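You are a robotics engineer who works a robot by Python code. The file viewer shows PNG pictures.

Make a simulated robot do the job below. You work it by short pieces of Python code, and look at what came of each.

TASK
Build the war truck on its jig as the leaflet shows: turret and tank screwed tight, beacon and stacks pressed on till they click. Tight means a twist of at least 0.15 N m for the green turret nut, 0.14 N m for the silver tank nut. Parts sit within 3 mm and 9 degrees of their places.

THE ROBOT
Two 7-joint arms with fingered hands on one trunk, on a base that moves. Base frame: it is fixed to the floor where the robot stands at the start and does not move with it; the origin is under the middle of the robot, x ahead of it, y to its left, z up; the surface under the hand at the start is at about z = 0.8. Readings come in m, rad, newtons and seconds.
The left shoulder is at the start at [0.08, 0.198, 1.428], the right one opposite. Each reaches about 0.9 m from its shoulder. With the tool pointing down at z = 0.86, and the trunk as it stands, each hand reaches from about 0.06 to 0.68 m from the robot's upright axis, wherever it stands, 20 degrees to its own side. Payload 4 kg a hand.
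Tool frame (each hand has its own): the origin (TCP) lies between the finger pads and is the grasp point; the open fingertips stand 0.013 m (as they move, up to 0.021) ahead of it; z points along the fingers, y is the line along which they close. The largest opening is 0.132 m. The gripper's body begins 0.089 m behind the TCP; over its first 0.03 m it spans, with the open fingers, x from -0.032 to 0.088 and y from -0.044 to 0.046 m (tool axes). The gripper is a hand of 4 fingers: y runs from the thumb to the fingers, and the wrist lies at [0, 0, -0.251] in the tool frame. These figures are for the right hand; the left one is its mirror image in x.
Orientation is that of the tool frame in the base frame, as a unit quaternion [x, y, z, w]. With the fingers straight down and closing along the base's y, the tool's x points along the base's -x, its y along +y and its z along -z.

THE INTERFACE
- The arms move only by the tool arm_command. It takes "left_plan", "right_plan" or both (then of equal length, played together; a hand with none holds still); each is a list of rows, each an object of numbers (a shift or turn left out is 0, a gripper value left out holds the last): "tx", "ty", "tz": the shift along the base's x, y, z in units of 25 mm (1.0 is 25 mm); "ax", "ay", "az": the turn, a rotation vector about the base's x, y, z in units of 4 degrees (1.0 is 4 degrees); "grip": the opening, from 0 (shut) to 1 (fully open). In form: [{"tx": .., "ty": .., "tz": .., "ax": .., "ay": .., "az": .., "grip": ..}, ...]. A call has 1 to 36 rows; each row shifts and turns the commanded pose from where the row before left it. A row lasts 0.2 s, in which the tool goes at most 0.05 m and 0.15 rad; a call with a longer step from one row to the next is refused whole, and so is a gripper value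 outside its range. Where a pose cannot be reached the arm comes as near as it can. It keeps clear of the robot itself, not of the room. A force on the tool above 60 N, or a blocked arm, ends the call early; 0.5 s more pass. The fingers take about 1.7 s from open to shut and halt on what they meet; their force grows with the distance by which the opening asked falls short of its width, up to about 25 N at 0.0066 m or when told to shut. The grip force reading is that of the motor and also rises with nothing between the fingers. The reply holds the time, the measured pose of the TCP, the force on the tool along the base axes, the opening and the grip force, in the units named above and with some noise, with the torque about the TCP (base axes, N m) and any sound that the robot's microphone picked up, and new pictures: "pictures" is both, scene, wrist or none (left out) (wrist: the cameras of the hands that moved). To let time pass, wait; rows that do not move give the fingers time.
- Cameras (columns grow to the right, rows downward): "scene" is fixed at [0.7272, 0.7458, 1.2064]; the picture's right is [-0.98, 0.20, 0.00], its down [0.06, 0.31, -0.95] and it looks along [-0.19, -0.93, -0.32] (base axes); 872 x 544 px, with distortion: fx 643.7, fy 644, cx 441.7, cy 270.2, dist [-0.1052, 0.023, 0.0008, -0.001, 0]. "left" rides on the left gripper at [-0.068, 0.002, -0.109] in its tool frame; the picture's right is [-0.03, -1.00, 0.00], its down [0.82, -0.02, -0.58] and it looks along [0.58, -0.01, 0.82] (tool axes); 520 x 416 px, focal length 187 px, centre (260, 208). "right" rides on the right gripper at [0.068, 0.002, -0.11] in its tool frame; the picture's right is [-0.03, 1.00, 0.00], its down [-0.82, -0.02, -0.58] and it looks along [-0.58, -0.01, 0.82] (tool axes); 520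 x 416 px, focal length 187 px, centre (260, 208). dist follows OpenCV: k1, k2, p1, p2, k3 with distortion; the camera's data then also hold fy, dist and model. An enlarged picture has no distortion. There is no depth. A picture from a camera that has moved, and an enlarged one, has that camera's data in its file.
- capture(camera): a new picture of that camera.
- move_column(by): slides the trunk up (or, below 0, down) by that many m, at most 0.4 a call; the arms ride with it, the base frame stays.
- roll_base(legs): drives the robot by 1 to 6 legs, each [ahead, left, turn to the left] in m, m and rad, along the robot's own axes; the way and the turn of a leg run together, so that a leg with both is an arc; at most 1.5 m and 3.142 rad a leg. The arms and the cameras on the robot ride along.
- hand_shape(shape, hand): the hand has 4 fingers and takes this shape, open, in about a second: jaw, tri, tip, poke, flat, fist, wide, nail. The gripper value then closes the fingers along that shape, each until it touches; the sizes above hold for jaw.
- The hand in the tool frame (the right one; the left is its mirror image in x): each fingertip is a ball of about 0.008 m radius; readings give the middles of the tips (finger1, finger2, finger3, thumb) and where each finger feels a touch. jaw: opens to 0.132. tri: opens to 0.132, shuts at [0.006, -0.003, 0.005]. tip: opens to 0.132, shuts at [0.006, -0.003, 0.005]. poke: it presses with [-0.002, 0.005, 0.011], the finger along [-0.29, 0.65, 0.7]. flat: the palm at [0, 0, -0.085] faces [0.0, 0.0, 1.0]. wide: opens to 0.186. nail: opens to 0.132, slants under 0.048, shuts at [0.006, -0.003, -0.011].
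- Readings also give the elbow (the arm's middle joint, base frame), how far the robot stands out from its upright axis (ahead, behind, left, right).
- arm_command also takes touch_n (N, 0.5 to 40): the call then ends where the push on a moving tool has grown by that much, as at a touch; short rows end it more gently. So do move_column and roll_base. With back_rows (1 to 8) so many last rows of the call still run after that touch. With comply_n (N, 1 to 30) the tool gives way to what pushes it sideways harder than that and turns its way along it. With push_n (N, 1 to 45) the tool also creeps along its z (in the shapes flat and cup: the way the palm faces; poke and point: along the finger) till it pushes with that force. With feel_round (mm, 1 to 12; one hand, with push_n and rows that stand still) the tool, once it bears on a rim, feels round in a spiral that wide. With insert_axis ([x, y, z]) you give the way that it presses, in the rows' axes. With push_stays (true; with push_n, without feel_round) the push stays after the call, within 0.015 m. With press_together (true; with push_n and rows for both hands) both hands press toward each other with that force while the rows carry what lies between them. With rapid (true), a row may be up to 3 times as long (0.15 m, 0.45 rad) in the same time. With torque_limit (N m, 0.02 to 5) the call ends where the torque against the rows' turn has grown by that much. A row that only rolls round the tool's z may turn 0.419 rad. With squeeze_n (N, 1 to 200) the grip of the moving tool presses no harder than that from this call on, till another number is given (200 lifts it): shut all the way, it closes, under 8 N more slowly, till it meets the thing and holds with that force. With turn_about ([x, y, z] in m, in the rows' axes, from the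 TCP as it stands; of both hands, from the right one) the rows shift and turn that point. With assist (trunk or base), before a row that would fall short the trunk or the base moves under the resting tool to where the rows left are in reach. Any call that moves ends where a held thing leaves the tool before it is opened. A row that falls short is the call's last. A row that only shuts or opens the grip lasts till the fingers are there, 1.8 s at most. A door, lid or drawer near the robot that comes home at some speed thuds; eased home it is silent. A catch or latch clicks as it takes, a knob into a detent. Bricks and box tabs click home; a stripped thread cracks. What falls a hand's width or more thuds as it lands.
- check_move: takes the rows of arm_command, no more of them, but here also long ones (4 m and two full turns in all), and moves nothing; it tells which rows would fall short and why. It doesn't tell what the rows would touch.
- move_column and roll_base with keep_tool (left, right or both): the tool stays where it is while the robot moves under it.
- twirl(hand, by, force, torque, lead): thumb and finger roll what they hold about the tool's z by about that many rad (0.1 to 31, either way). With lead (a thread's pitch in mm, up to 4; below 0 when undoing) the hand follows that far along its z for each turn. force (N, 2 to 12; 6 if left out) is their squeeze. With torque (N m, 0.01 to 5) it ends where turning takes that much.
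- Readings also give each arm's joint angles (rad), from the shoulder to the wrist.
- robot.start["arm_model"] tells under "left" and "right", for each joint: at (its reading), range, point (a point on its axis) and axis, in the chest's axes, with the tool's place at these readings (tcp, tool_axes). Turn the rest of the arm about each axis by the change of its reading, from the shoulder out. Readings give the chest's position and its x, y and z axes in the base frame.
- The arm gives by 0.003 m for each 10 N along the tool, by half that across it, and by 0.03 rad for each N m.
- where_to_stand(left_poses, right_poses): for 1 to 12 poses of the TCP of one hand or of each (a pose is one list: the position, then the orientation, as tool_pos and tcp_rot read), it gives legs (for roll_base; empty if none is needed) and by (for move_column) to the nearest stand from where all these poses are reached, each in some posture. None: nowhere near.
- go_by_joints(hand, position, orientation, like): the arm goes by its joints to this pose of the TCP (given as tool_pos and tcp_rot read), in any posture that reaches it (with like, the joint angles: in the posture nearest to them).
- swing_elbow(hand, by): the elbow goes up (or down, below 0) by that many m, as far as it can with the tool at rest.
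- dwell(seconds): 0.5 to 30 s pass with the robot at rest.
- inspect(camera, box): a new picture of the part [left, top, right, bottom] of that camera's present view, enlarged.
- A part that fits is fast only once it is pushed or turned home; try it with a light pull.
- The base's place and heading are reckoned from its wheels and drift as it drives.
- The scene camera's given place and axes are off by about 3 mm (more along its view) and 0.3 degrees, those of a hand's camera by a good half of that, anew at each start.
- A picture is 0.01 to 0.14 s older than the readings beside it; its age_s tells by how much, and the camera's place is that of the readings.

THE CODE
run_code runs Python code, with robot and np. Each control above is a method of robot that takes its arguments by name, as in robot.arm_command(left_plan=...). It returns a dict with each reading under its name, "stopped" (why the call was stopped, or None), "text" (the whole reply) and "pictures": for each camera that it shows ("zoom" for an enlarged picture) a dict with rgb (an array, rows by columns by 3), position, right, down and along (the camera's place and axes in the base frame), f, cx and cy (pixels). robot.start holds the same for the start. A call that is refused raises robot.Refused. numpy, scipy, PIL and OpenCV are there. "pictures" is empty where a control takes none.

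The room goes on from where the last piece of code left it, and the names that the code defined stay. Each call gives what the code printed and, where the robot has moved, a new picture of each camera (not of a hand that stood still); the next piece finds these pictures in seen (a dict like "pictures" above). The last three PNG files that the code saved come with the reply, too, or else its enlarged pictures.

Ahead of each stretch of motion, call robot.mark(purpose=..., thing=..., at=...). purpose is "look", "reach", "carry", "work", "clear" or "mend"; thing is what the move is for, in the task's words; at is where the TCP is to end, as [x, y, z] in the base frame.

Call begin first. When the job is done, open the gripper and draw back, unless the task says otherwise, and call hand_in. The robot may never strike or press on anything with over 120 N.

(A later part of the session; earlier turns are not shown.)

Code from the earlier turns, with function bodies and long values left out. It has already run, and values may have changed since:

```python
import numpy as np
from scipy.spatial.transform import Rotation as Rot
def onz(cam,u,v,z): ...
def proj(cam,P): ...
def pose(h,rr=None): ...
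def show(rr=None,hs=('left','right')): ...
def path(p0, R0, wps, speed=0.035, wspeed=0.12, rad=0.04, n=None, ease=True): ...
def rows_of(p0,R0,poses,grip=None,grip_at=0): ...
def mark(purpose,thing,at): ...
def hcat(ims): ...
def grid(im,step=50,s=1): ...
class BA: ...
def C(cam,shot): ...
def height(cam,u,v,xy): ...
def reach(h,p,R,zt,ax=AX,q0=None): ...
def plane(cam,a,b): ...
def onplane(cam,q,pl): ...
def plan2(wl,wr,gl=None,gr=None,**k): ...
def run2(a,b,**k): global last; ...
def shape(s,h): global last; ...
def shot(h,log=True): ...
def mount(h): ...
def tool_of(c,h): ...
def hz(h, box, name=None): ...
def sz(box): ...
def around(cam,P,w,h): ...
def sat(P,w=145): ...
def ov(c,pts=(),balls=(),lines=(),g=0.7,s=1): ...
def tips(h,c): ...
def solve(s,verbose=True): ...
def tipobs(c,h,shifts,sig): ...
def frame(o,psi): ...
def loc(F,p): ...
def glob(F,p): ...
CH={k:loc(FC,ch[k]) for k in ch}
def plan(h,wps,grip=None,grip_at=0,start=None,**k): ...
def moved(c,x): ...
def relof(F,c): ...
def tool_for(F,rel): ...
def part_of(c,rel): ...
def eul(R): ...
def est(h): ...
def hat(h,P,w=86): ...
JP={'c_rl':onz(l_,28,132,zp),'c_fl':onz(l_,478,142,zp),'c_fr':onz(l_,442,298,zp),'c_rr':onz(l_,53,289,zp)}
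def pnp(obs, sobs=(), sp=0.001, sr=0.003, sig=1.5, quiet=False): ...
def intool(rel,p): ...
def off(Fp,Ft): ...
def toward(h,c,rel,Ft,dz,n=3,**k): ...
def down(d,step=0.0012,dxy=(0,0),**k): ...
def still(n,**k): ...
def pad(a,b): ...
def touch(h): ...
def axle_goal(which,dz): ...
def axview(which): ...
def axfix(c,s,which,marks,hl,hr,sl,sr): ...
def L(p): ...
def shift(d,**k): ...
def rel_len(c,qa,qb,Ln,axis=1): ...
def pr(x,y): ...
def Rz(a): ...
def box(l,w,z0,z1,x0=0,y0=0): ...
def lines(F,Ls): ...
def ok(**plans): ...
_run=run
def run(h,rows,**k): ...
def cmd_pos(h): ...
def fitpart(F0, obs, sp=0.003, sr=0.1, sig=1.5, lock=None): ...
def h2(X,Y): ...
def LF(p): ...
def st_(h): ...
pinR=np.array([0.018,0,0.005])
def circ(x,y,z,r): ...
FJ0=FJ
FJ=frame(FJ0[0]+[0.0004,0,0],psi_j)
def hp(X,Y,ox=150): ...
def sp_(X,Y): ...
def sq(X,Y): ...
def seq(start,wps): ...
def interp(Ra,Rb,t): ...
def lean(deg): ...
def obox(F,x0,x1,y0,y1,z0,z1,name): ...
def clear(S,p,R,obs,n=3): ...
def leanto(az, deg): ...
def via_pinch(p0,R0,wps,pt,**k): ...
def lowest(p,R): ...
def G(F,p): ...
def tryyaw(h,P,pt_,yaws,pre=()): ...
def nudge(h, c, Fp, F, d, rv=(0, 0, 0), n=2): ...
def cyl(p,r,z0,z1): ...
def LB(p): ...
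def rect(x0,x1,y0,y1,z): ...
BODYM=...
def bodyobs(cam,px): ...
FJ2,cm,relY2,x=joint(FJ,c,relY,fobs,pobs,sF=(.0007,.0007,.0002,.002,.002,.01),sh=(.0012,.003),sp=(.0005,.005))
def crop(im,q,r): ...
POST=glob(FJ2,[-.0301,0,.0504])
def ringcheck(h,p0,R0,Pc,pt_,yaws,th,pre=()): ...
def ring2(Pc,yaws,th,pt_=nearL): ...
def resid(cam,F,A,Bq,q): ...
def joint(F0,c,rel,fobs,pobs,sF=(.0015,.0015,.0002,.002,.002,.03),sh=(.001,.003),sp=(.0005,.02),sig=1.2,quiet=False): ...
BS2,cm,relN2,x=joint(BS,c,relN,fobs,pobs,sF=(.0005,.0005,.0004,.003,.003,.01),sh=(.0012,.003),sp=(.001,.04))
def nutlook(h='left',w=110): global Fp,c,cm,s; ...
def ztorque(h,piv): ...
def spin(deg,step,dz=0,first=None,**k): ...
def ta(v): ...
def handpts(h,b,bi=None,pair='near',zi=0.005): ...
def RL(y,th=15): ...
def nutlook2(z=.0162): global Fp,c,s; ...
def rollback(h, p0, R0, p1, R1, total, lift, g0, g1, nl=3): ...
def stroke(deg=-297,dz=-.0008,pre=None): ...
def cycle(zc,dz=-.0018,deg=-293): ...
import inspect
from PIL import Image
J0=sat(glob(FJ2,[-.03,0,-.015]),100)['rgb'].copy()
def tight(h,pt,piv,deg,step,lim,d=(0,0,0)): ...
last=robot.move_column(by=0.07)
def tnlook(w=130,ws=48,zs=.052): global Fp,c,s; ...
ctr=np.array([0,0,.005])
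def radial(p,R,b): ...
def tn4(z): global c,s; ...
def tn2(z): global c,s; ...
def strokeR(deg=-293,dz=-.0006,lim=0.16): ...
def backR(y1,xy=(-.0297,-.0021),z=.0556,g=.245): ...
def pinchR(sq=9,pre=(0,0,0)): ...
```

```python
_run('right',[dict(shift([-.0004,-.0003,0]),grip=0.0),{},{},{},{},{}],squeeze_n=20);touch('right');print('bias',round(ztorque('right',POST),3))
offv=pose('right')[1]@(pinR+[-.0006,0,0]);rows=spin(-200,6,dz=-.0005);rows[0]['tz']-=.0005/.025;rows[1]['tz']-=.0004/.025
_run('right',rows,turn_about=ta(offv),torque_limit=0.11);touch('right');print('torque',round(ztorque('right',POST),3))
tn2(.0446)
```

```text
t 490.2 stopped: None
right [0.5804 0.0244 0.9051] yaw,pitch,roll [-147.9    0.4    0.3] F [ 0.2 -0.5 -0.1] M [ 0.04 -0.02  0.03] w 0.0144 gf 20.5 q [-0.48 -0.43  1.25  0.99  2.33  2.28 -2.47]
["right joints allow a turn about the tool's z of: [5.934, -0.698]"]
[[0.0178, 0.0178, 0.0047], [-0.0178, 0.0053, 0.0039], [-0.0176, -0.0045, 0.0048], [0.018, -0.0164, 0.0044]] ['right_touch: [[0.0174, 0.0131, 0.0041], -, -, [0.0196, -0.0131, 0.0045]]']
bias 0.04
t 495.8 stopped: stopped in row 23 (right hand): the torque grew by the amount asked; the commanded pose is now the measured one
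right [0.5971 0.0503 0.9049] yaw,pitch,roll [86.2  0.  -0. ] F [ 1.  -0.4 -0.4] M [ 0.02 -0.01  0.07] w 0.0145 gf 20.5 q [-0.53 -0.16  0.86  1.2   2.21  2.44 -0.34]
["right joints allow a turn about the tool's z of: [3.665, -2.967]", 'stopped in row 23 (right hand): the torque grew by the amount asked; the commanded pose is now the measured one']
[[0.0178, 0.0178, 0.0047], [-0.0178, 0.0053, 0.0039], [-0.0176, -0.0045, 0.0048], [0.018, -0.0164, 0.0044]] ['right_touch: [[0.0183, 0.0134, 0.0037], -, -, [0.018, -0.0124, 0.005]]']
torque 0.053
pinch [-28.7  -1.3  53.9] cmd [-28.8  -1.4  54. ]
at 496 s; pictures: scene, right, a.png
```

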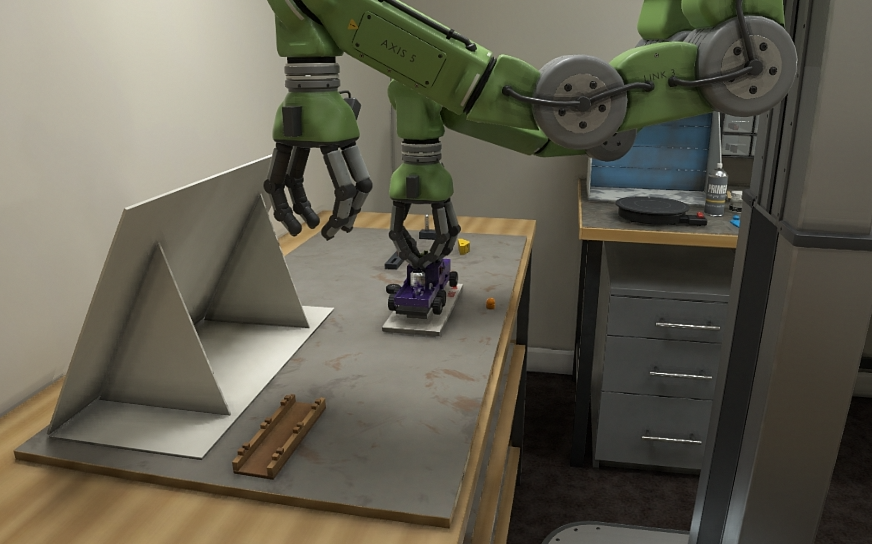

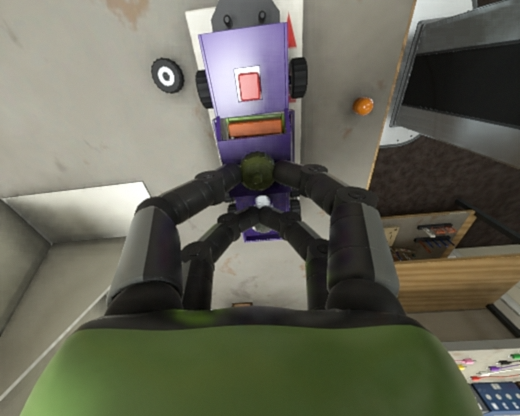

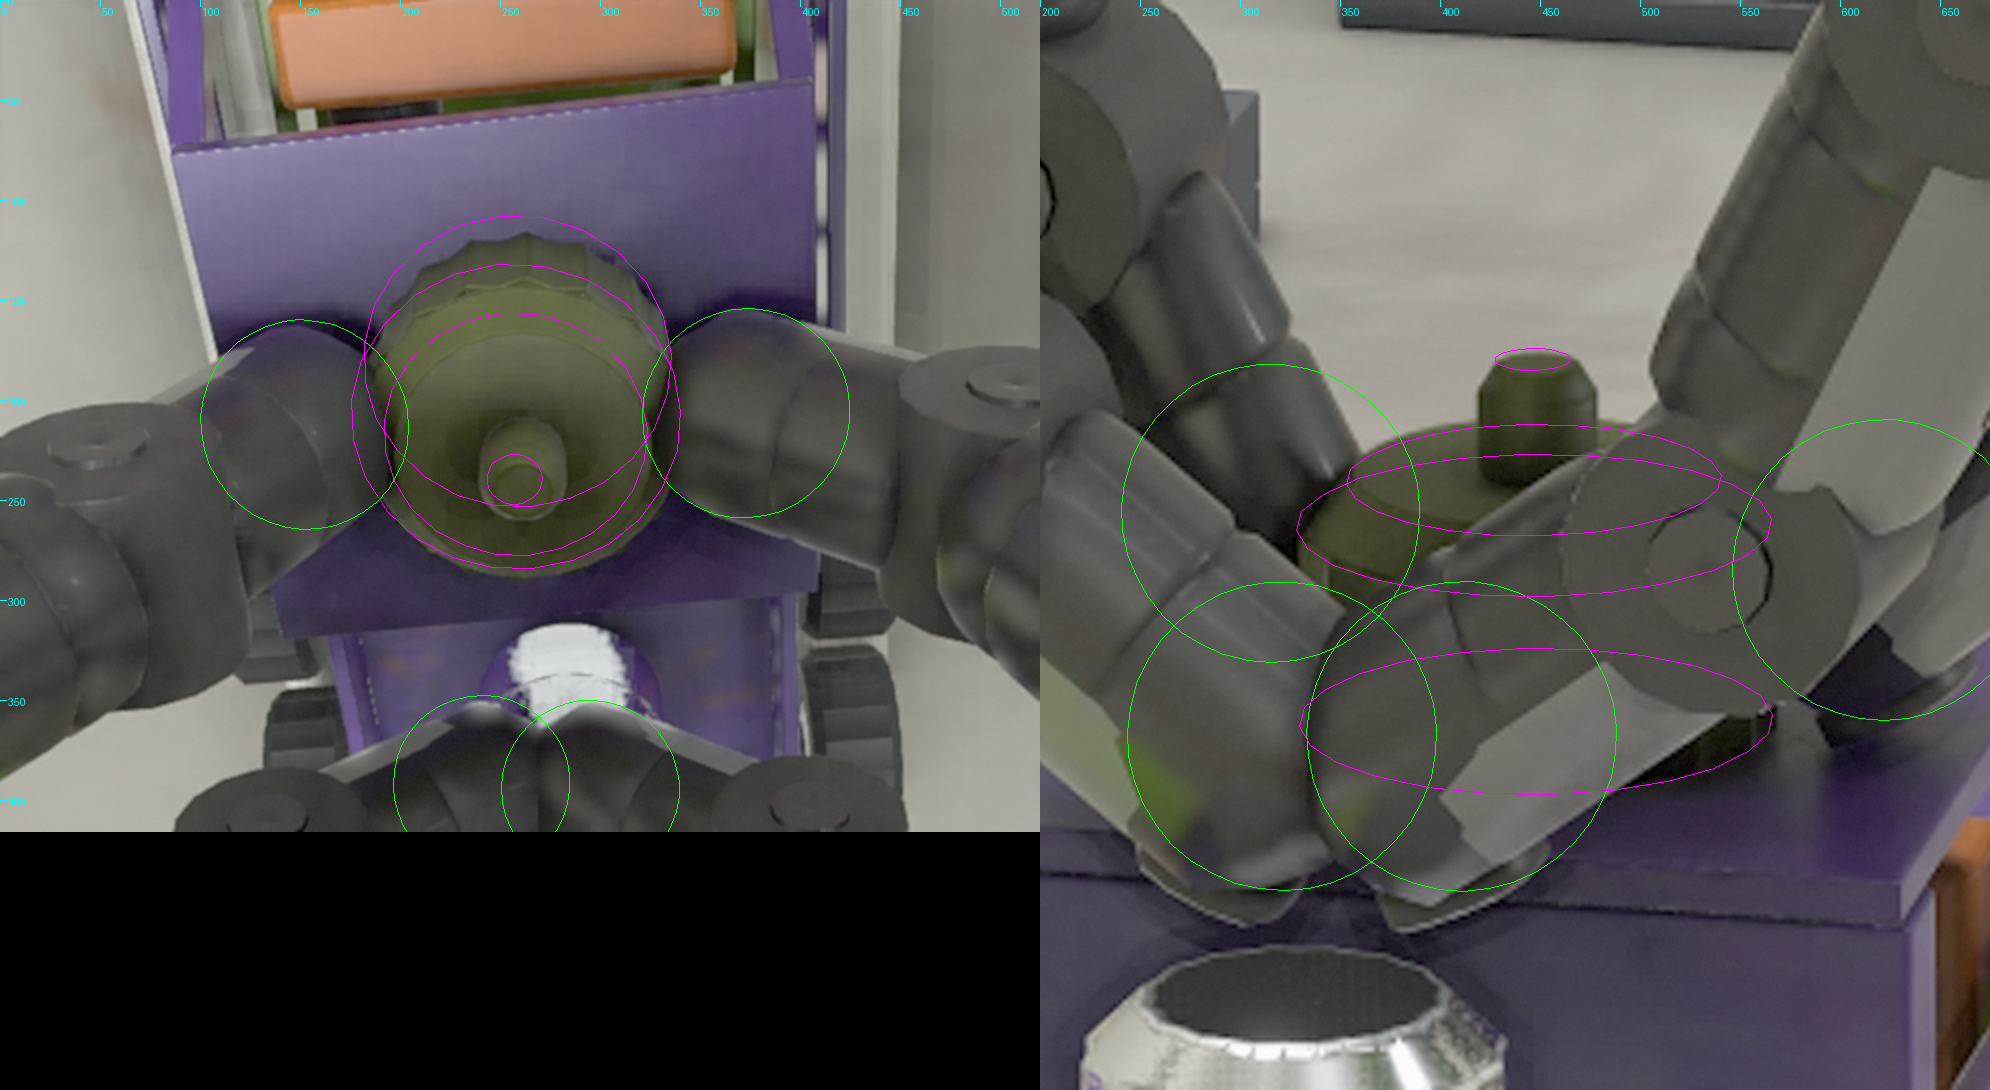

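```python
cA=hat('right',glob(FJ2,[-.0301,0,.055]),64)
POST2=glob(FJ2,[-.030,-.0013,0])
tight('right',pinR+[-.001,0,0],POST2,-75,2.5,0.17,d=(0,0,-.0007))
cB=hat('right',glob(FJ2,[-.0301,0,.055]),64)
last=robot.dwell(seconds=0.5);show(hs=('right',));print('torque',round(ztorque('right',POST2),3))
s=sat(glob(FJ2,[-.0301,0,.054]),48)
hcat([ov(cA,s=2,g=.6).crop((150,0,900,830)),ov(cB,s=2,g=.6).crop((150,0,900,830)),ov(s,s=1,g=.6).crop((200,0,680,544))]).save('b.png')
```

```text
t 502.6 stopped: stopped in row 18 (right hand): the held thing left the tool; the commanded pose is now the measured one
right [0.6069 0.0435 0.9036] yaw,pitch,roll [43.   0.4 -0.4] F [-0.1  0.4  0.6] M [-0.01  0.02  0.  ] w 0.0001 gf 0.1 q [-0.51 -0.07  0.72  1.27  2.15  2.5   0.35]
["right joints allow a turn about the tool's z of: [2.793, -3.665]", 'stopped in row 18 (right hand): the held thing left the tool; the commanded pose is now the measured one']
[[0.0176, 0.0075, 0.0052], [-0.0175, 0.0049, 0.0057], [-0.0185, -0.0065, 0.0058], [0.0178, -0.0097, 0.0052]] []
torque 0.005
t 503.1 stopped: None
right [0.6083 0.0455 0.9036] yaw,pitch,roll [43.   0.4 -0.5] F [ 0.8  0.1 -0.3] M [-0.02  0.02  0.04] w 0.0001 gf 20.4 q [-0.5  -0.07  0.72  1.27  2.15  2.5   0.35]
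torque 0.032
at 503 s; pictures: scene, right, b.png
```

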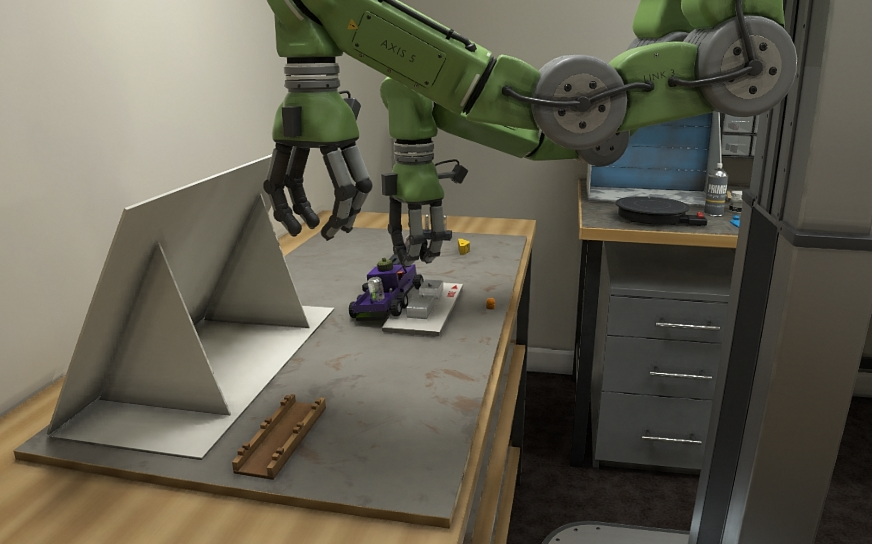

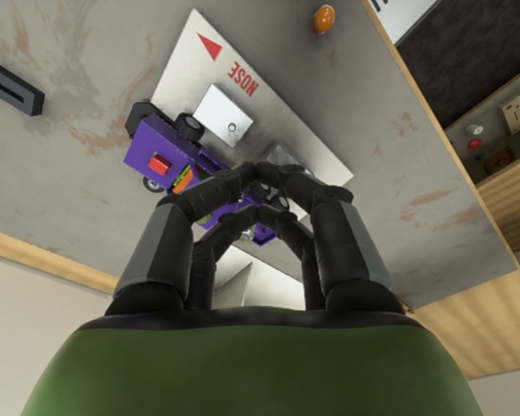

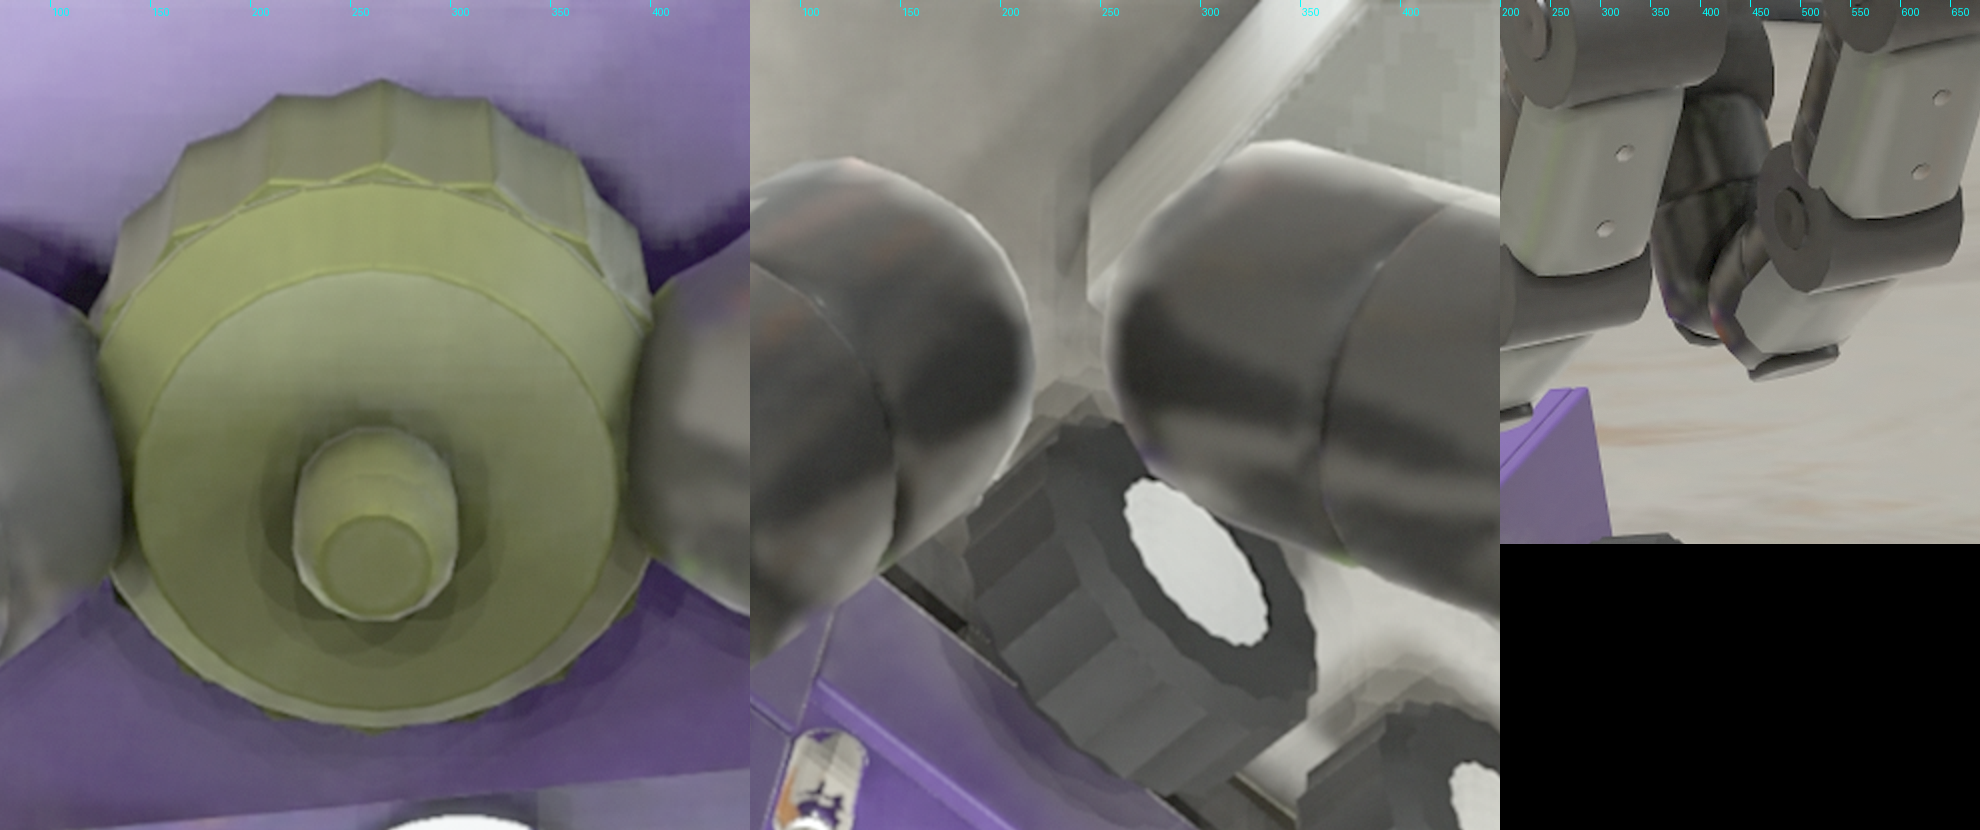

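```python
print(last['text'][-900:])
Sm=sat(np.array([0.645,0.04,0.84]),135)
ov(Sm,s=2,g=.7).save('a.png')
Cm=hat('right',np.array([0.65,0.02,0.84]),240)
ov(Cm,s=3,g=.7).save('b.png')
cl=shot('left',False);print(proj(cl,np.array([0.65,0.02,0.84])))
```

```text
], [-0.0188, -0.0227, 0.0051]]
left_joint angles: [0.143, -0.201, 1.33, 0.937, 1.836, 2.866, 1.471]
left_elbow: [0.4437, 0.0949, 1.1614]
right_tool_pos: [0.5786, -0.1932, 0.9036]
right_tcp_rot: [-0.176, 0.984, -0.002, -0.005]
right_wrist_force: [0.8, -0.2, -0.3]
right_mean force: [0.4, -0.36, 0.28]
right_moment: [-0.01, 0.03, 0.04]
right_gripper_width: 0.0001
right_grip_force: 20.4
right_shape: jaw
right_fingertips: [[0.017, 0.005, 0.0049], [-0.018, 0.0041, 0.0051], [-0.0183, -0.0046, 0.0065], [0.0182, -0.0063, 0.0045]]
right_joint angles: [-0.504, -0.07, 0.721, 1.271, 2.154, 2.499, 0.346]
right_elbow: [0.2802, -0.2285, 1.0833]
trunk travel left (down, up): [-0.774, 0.066]
robot x, y, heading: [0.1644, -0.024, -0.395]
stands out: [0.564, 0.275, 0.304, 0.289]
chest position: [0.1677, -0.0276, 1.3645]
chest axes: [[0.924, -0.3824, -0.0023], [0.3824, 0.924, -0.0006], [0.0023, -0.0003, 1.0]]
[ 187.372  -336.6255]
at 503 s; pictures: a.png, b.png
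```

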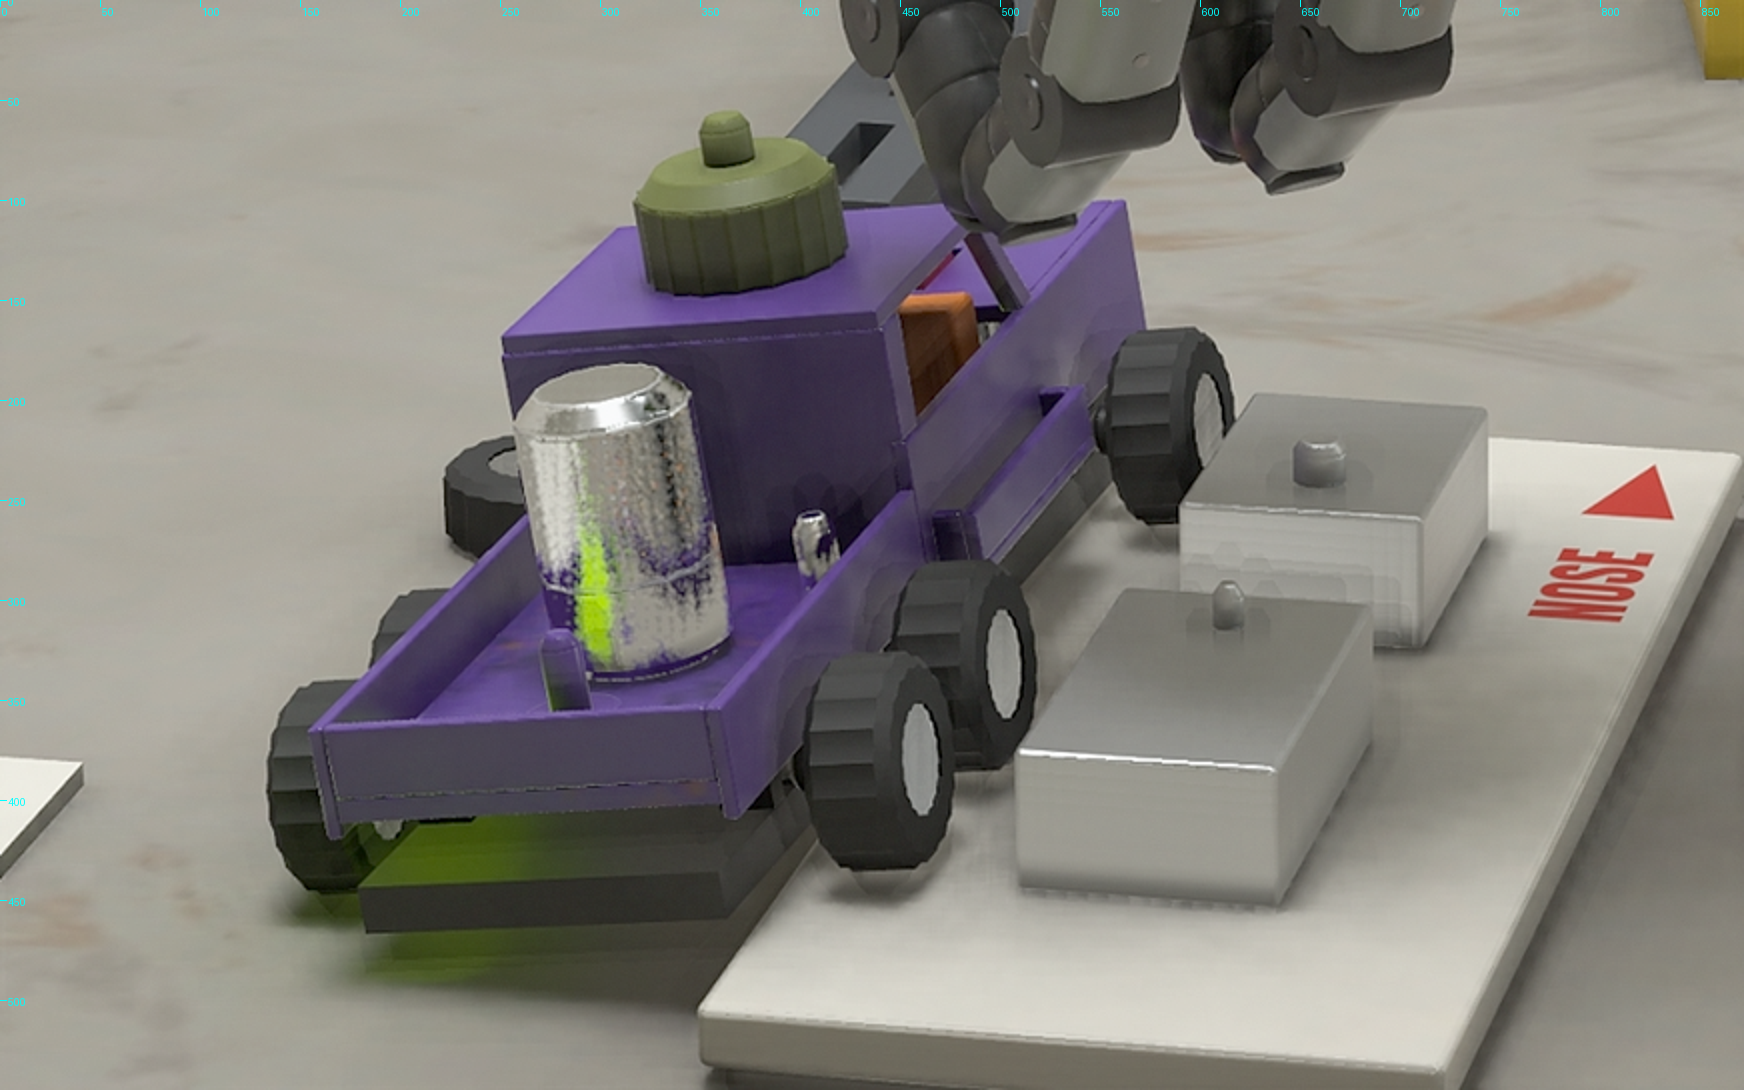

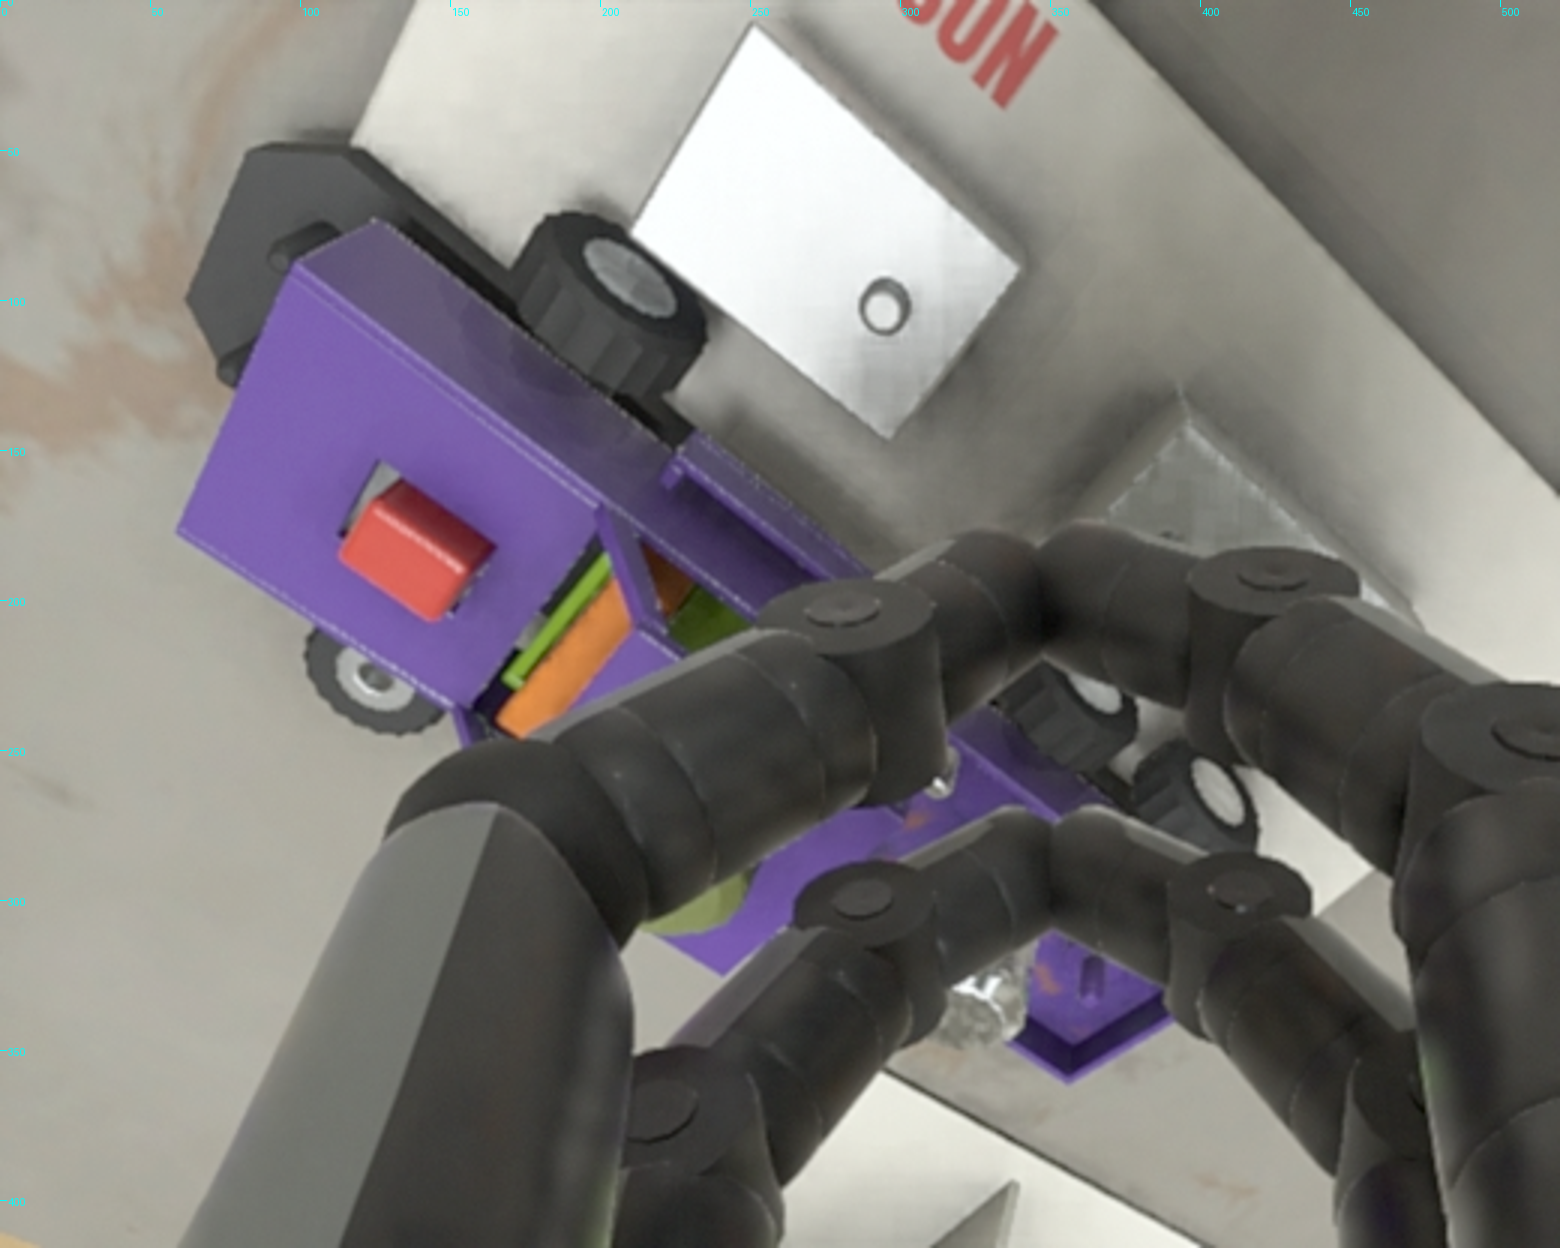

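```python
for l in BODYM: print((np.array(l)*1000).round(1).tolist() if len(l)<8 else ('circ',(np.array(l).mean(0)*1000).round(1)))
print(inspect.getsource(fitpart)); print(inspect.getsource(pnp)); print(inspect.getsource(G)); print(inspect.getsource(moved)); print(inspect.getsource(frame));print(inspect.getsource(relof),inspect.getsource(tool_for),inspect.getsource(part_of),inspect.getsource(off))
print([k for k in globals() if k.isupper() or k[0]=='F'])
J1=sat(glob(FJ2,[-.03,0,-.015]),100)['rgb']
hcat([Image.fromarray(J0),Image.fromarray(J1)]).save('a.png')
print('spare',onz(Cm,375/3,680/3,.823))
```

```text
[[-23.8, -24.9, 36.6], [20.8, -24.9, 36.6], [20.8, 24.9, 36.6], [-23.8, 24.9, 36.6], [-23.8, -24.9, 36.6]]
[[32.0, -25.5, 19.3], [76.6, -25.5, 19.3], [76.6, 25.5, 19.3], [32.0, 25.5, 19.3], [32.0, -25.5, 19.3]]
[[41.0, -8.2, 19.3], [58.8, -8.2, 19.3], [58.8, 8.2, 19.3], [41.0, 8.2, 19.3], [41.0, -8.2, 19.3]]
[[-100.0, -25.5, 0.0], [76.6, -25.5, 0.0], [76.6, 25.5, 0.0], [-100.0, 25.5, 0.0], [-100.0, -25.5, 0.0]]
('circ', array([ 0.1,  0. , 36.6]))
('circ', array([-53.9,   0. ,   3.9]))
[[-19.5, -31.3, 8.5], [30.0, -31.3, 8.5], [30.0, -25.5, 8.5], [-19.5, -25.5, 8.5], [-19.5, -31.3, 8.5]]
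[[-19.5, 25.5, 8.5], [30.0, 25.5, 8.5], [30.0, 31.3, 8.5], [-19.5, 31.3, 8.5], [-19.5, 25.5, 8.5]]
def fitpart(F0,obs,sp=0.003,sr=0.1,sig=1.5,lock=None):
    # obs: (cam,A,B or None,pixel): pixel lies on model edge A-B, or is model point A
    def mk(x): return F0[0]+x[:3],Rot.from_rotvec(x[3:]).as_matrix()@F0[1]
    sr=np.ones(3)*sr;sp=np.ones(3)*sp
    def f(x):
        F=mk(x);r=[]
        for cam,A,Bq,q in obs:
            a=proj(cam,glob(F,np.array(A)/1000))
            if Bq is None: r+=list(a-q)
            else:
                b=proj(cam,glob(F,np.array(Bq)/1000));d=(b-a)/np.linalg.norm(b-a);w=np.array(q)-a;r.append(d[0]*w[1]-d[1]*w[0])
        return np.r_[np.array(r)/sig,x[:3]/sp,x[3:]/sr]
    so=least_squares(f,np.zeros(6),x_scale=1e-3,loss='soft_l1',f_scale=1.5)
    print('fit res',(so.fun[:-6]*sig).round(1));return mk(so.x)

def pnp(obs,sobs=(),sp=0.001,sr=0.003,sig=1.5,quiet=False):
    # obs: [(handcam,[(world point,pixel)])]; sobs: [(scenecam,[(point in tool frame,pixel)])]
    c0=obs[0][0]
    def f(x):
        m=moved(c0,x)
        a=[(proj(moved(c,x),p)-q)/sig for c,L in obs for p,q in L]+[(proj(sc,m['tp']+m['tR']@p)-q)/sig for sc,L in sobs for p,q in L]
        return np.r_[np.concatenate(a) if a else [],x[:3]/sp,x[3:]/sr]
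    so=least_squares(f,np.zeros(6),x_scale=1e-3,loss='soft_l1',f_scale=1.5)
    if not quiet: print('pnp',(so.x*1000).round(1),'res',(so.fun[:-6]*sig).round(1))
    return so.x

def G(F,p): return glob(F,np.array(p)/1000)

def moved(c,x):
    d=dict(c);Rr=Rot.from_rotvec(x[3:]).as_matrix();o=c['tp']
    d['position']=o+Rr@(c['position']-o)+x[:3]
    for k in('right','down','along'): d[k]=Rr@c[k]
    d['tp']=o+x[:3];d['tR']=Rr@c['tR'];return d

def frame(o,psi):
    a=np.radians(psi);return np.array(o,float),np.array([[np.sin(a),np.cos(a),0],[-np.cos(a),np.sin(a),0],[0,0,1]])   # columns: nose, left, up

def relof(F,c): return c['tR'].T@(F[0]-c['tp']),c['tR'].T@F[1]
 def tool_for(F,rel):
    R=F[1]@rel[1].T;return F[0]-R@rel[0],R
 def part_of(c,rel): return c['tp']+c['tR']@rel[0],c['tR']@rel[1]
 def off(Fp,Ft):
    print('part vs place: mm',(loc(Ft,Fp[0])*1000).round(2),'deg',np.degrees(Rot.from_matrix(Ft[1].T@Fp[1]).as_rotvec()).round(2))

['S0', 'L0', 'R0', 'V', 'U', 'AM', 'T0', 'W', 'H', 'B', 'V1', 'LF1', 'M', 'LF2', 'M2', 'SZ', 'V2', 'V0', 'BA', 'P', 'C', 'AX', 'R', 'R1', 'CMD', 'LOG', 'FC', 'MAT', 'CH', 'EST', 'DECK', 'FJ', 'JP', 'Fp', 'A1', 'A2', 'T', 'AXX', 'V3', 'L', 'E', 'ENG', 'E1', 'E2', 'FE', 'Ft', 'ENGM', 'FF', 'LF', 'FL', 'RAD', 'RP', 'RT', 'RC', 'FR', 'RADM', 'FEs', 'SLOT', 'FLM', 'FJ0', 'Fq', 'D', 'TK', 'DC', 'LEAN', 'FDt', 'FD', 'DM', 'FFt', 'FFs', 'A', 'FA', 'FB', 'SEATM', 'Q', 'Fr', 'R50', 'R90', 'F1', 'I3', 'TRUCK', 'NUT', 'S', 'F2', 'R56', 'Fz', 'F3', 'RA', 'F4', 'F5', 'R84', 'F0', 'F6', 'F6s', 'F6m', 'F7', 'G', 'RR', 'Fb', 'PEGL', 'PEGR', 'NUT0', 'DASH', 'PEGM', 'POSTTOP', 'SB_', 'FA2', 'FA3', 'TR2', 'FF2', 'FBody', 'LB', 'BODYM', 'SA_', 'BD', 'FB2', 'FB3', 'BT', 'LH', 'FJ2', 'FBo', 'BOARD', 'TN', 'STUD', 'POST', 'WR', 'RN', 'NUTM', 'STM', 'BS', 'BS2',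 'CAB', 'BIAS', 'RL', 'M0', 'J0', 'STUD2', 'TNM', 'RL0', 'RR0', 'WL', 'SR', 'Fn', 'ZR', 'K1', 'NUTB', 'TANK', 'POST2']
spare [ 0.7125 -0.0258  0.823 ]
at 503 s; pictures: a.png
```

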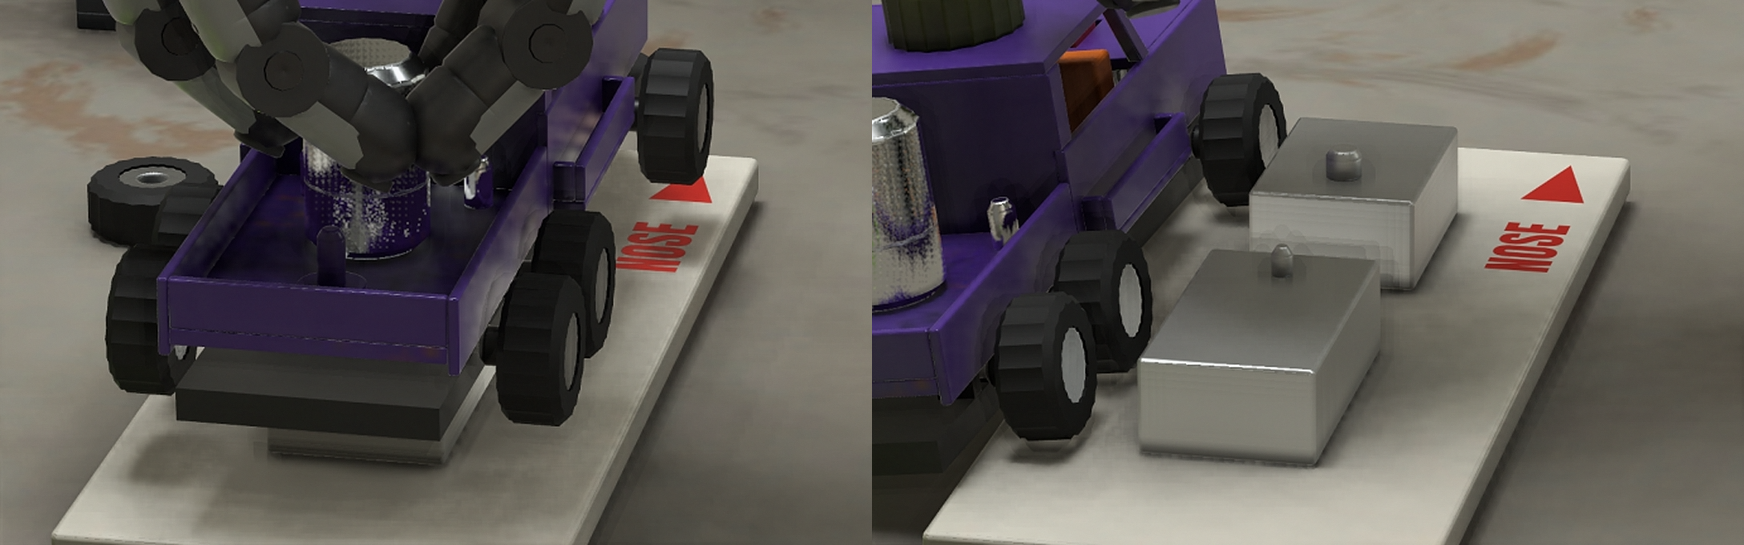

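```python
print(JP,'\n',FJ,'\n',FJ0,'\n',FJ2,'\n',BS2,'\n',CH if not isinstance(CH,dict) else CH.keys())
so=[((-23.8,24.9,36.6),(503,336)),((-23.8,-24.9,36.6),(876,312)),((20.8,24.9,36.6),(621,227)),((76.6,-25.5,19.3),(1126,201)),((-100,25.5,12.5),(315,727)),((-100,-25.5,12.5),(718,706)),((-100,25.5,0),(333,838)),((-100,-25.5,0),(737,817))]
ho=[((76.6,-25.5,19.3),(378,220)),((76.6,25.5,19.3),(178,530)),((-23.8,24.9,36.6),(722,975)),((-100,25.5,12.5),(1070,1083))]
F0=(BS2[0]+[.065,0,-.012],Rot.from_euler('x',0).as_matrix()@BS2[1])
BM=fitpart(F0,[(Sm,A,None,np.array(q)/2) for A,q in so]+[(Cm,A,None,np.array(q)/3) for A,q in ho],sp=.05,sr=.5)
print(BM[0]);off(BM,BS2)
hcat([ov(Sm,s=1,lines=lines(BM,BODYM)),ov(Cm,s=2,lines=lines(BM,BODYM))]).save('a.png')
```

```text
{'c_rl': array([0.6397, 0.1408, 0.8226]), 'c_fl': array([ 0.6421, -0.0644,  0.8226]), 'c_fr': array([ 0.5553, -0.0653,  0.8226]), 'c_rr': array([0.5535, 0.1403, 0.8226]), 'tA': array([ 0.5652, -0.0578,  0.8226]), 'tB': array([ 0.5709, -0.0359,  0.823 ]), 'tC': array([ 0.559 , -0.0374,  0.8226])} 
 (array([0.5978, 0.0038, 0.8458]), array([[ 0.0243,  0.9997,  0.    ],
       [-0.9997,  0.0243,  0.    ],
       [ 0.    ,  0.    ,  1.    ]])) 
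 (array([0.5974, 0.0038, 0.8458]), array([[ 0.0079,  1.    ,  0.    ],
       [-1.    ,  0.0079,  0.    ],
       [ 0.    ,  0.    ,  1.    ]])) 
 (array([0.5979, 0.0038, 0.8458]), array([[ 0.0217,  0.9998,  0.    ],
       [-0.9998,  0.0217, -0.0003],
       [-0.0003, -0.    ,  1.    ]])) 
 (array([0.5975, 0.0337, 0.8541]), array([[ 0.023 ,  0.9997,  0.0016],
       [-0.9997,  0.023 ,  0.0003],
       [ 0.0003, -0.0016,  1.    ]])) 
 dict_keys(['hB', 'hS', 'noseA', 'noseB', 'cornA', 'cornB', 'rearA', 'rearB', 'slot1', 'slot2', 'slot3', 'slot4', 'lugF1', 'lugF2', 'lugF3', 'lugF4', 'railA1', 'railA2', 'railB1', 'railB2', 'lugM1', 'lugM2', 'lugM3', 'lugM4', 'lugR1', 'lugR2', 'lugR3', 'lugR4', 'post', 'stud', 'rpN', 'rpF', 'epF', 'epR', 'railAb', 'railBb'])
fit res [  0.1   0.5   1.9  -1.1   0.2   1.7   2.1   0.9  -2.1   4.    0.8   2.5  -1.3  -1.6   0.5  -2.4 -27.9  11.5  -1.5  -1.4   0.5   1.7   1.4   2.2]
[0.6612 0.0233 0.8344]
part vs place: mm [ 11.87  63.48 -19.66] deg [-8.51  0.8  -3.17]
at 503 s; pictures: a.png
```

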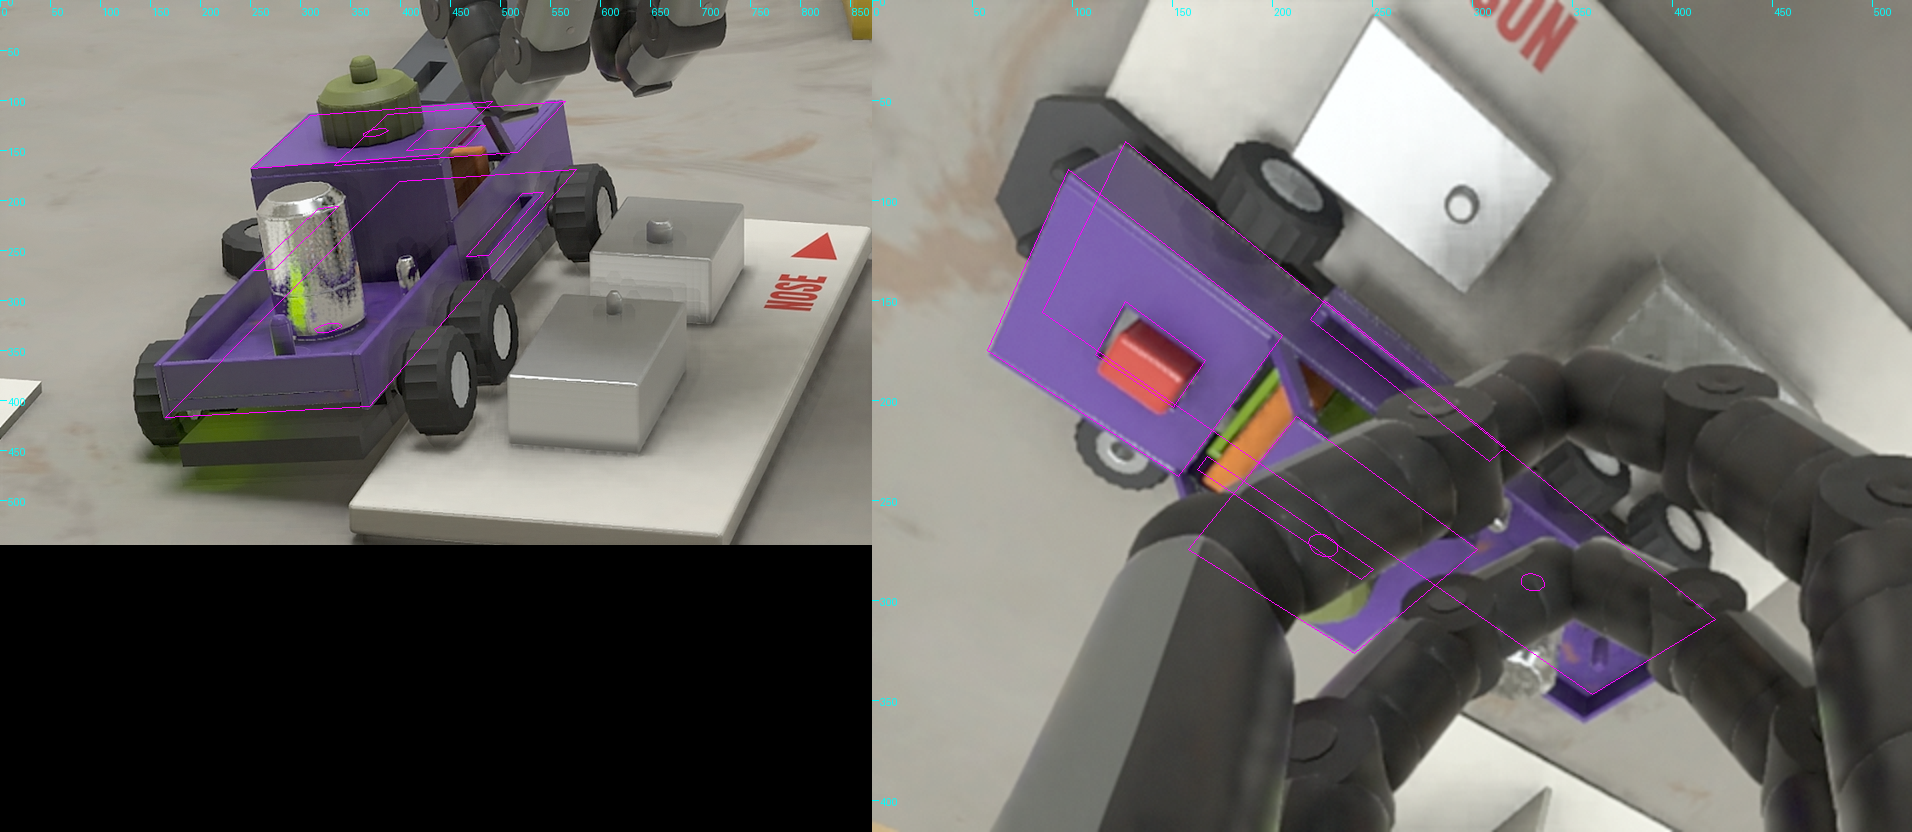

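```python
for k,v in CH.items(): print(k,np.round(np.array(v,float)*(1000 if np.abs(v).max()<2 else 1),1),end='; ')
BM=fitpart(BM,[(Sm,A,None,np.array(q)/2) for A,q in so]+[(Cm,(A if i else (76.6,-25.5,0)),None,np.array(q)/3) for i,(A,q) in enumerate(ho)],sp=.05,sr=.5);off(BM,BS2)
def toolon(F): return np.array([F[1][:,0],-F[1][:,1],-F[1][:,2]]).T      # tool x = nose (camera ahead), z down
Rg=toolon(BM);print(eul(Rg) if 'eul' in globals() else '')
pg=G(BM,[3,0,17])-Rg@ctr
ph=pg+BM[1][:,2]*.04
p0,R0=st_('right')
ps=path(p0,R0,[(p0+[0.004,-.003,.028],Rz(12)@R0),(ph+BM[1][:,2]*.03,Rg),(ph,Rg)],speed=.016,rad=.015)
OB=[obox(BM,-.0238,.0208,-.025,.025,0,.0366,'cab'),obox(BM,-.013,.013,-.013,.013,0,.0505,'nut'),obox(BM,-.0035,.0035,-.0035,.0035,0,.0572,'peg'),obox(BM,-.065,-.043,-.011,.011,0,.039,'tank'),obox(BM,-.1,.0766,-.0255,.0255,0,.0193,'body')]
print(len(ps),[(float(clear(handpts('right',min(.006+.0078*i,.041)),p,R,OB,1)[0][0])) for i,(p,R) in enumerate(ps)])
rows=rows_of(p0,R0,ps);rows[1]['grip']=.5
print(ok(right_plan=rows))
Image.fromarray(np.zeros((8,8,3),np.uint8)).save('t.png')
```

```text
hB [0. 0. 0.]; hS [-53.4  -0.2   0.2]; noseA [67.1 14.   0. ]; noseB [ 67.1 -13.9   0. ]; cornA [58.1 22.6  0. ]; cornB [ 57.7 -22.7   0. ]; rearA [-127.1   23.     0. ]; rearB [-127.7  -23.2    0. ]; slot1 [42.3 15.5  6. ]; slot2 [ 42.3 -15.3   6. ]; slot3 [ 36.6 -15.4   6. ]; slot4 [36.5 15.4  6. ]; lugF1 [24.7 19.1  6. ]; lugF2 [16.8 19.2  6. ]; lugF3 [ 24.4 -19.2   6. ]; lugF4 [ 16.4 -19.2   6. ]; railA1 [-1.9 18.5  6. ]; railA2 [-43.6  18.6   6. ]; railB1 [ -2.2 -18.4   6. ]; railB2 [-43.7 -18.9   6. ]; lugM1 [-64.4  19.1   6. ]; lugM2 [-71.7  19.1   6. ]; lugM3 [-64.5 -19.3   6. ]; lugM4 [-71.8 -19.2   6. ]; lugR1 [-94.9  18.9   6. ]; lugR2 [-102.5   19.     6. ]; lugR3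 [-95.3 -19.1   6. ]; lugR4 [-102.8  -19.2    6. ]; post [-30.1  -0.1  50.4]; stud [-83.7  -0.2  18.2]; rpN [ 54.6 -10.9  11.8]; rpF [54.6 10.9 11.8]; epF [27.9 -0.2 12.3]; epR [11.4 -0.  11.4]; railAb [-43.7  18.6   0. ]; railBb [-43.7 -18.8   0. ]; fit res [-0.6  0.3  1.5 -1.2 -0.8  1.3  0.6  0.4 -2.   4.1  1.2  2.7 -1.3 -1.6  0.8 -2.3 -0.4 -1.8 -2.1 -0.5  0.4  1.9  1.4  2.2]
part vs place: mm [ 11.96  63.74 -19.62] deg [-8.43  0.74 -3.02]
[88.24  8.52  0.75]
11 [23.5, 27.4, 29.7, 26.6, 23.0, 25.8, 29.5, 33.7, 27.1, 21.4, 17.9]
True
at 503 s; pictures: scene, t.png
```

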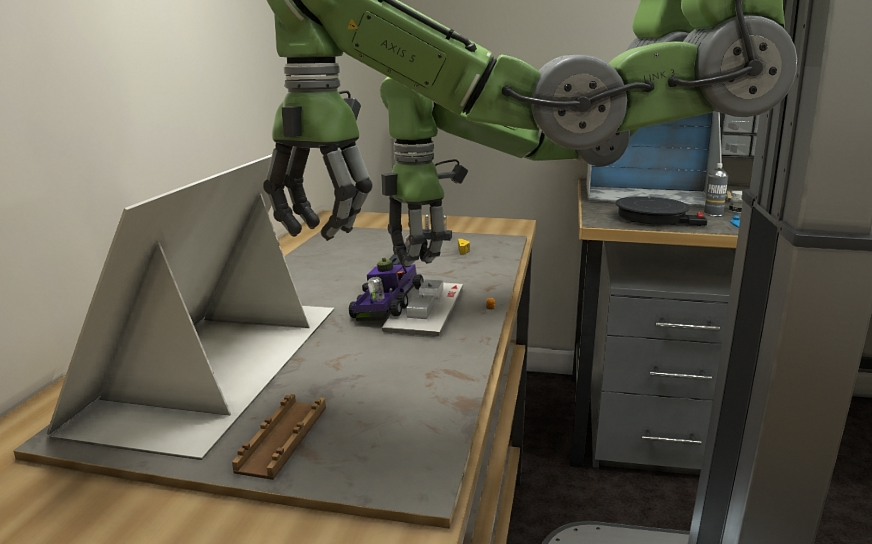

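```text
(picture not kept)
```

```python
mark('mend','war truck',pg)
run('right',rows+[{},{}]);touch('right')
c=hat('right',G(BM,[10,-10,15]),200);s=sat(G(BM,[0,0,20]),110);Bl=[(t,.008) for t in tips('right',c)]
ov(c,s=3,g=.7,lines=lines(BM,BODYM),balls=Bl).save('a.png');ov(s,s=2,g=.7,lines=lines(BM,BODYM),balls=Bl).save('b.png')
print((loc(BM,c['tp']+c['tR']@ctr)*1000).round(1))
```

```text
t 505.9 stopped: None
right [0.669  0.0191 0.8963] yaw,pitch,roll [88.   8.7  0.7] F [-0.3 -0.1 -0.7] M [ 0.04  0.02 -0.01] w 0.0655 gf 0.1 q [-0.35  0.19  0.72  0.84  2.29  2.42 -0.51]
["right joints allow a turn about the tool's z of: [3.665, -2.618]"]
[[0.0178, 0.0415, 0.005], [-0.0179, 0.0406, 0.0064], [-0.0175, -0.0408, 0.0042], [0.018, -0.0403, 0.0058]] []
[ 4.  -0.8 57.4]
at 506 s; pictures: scene, right, a.png, b.png
```

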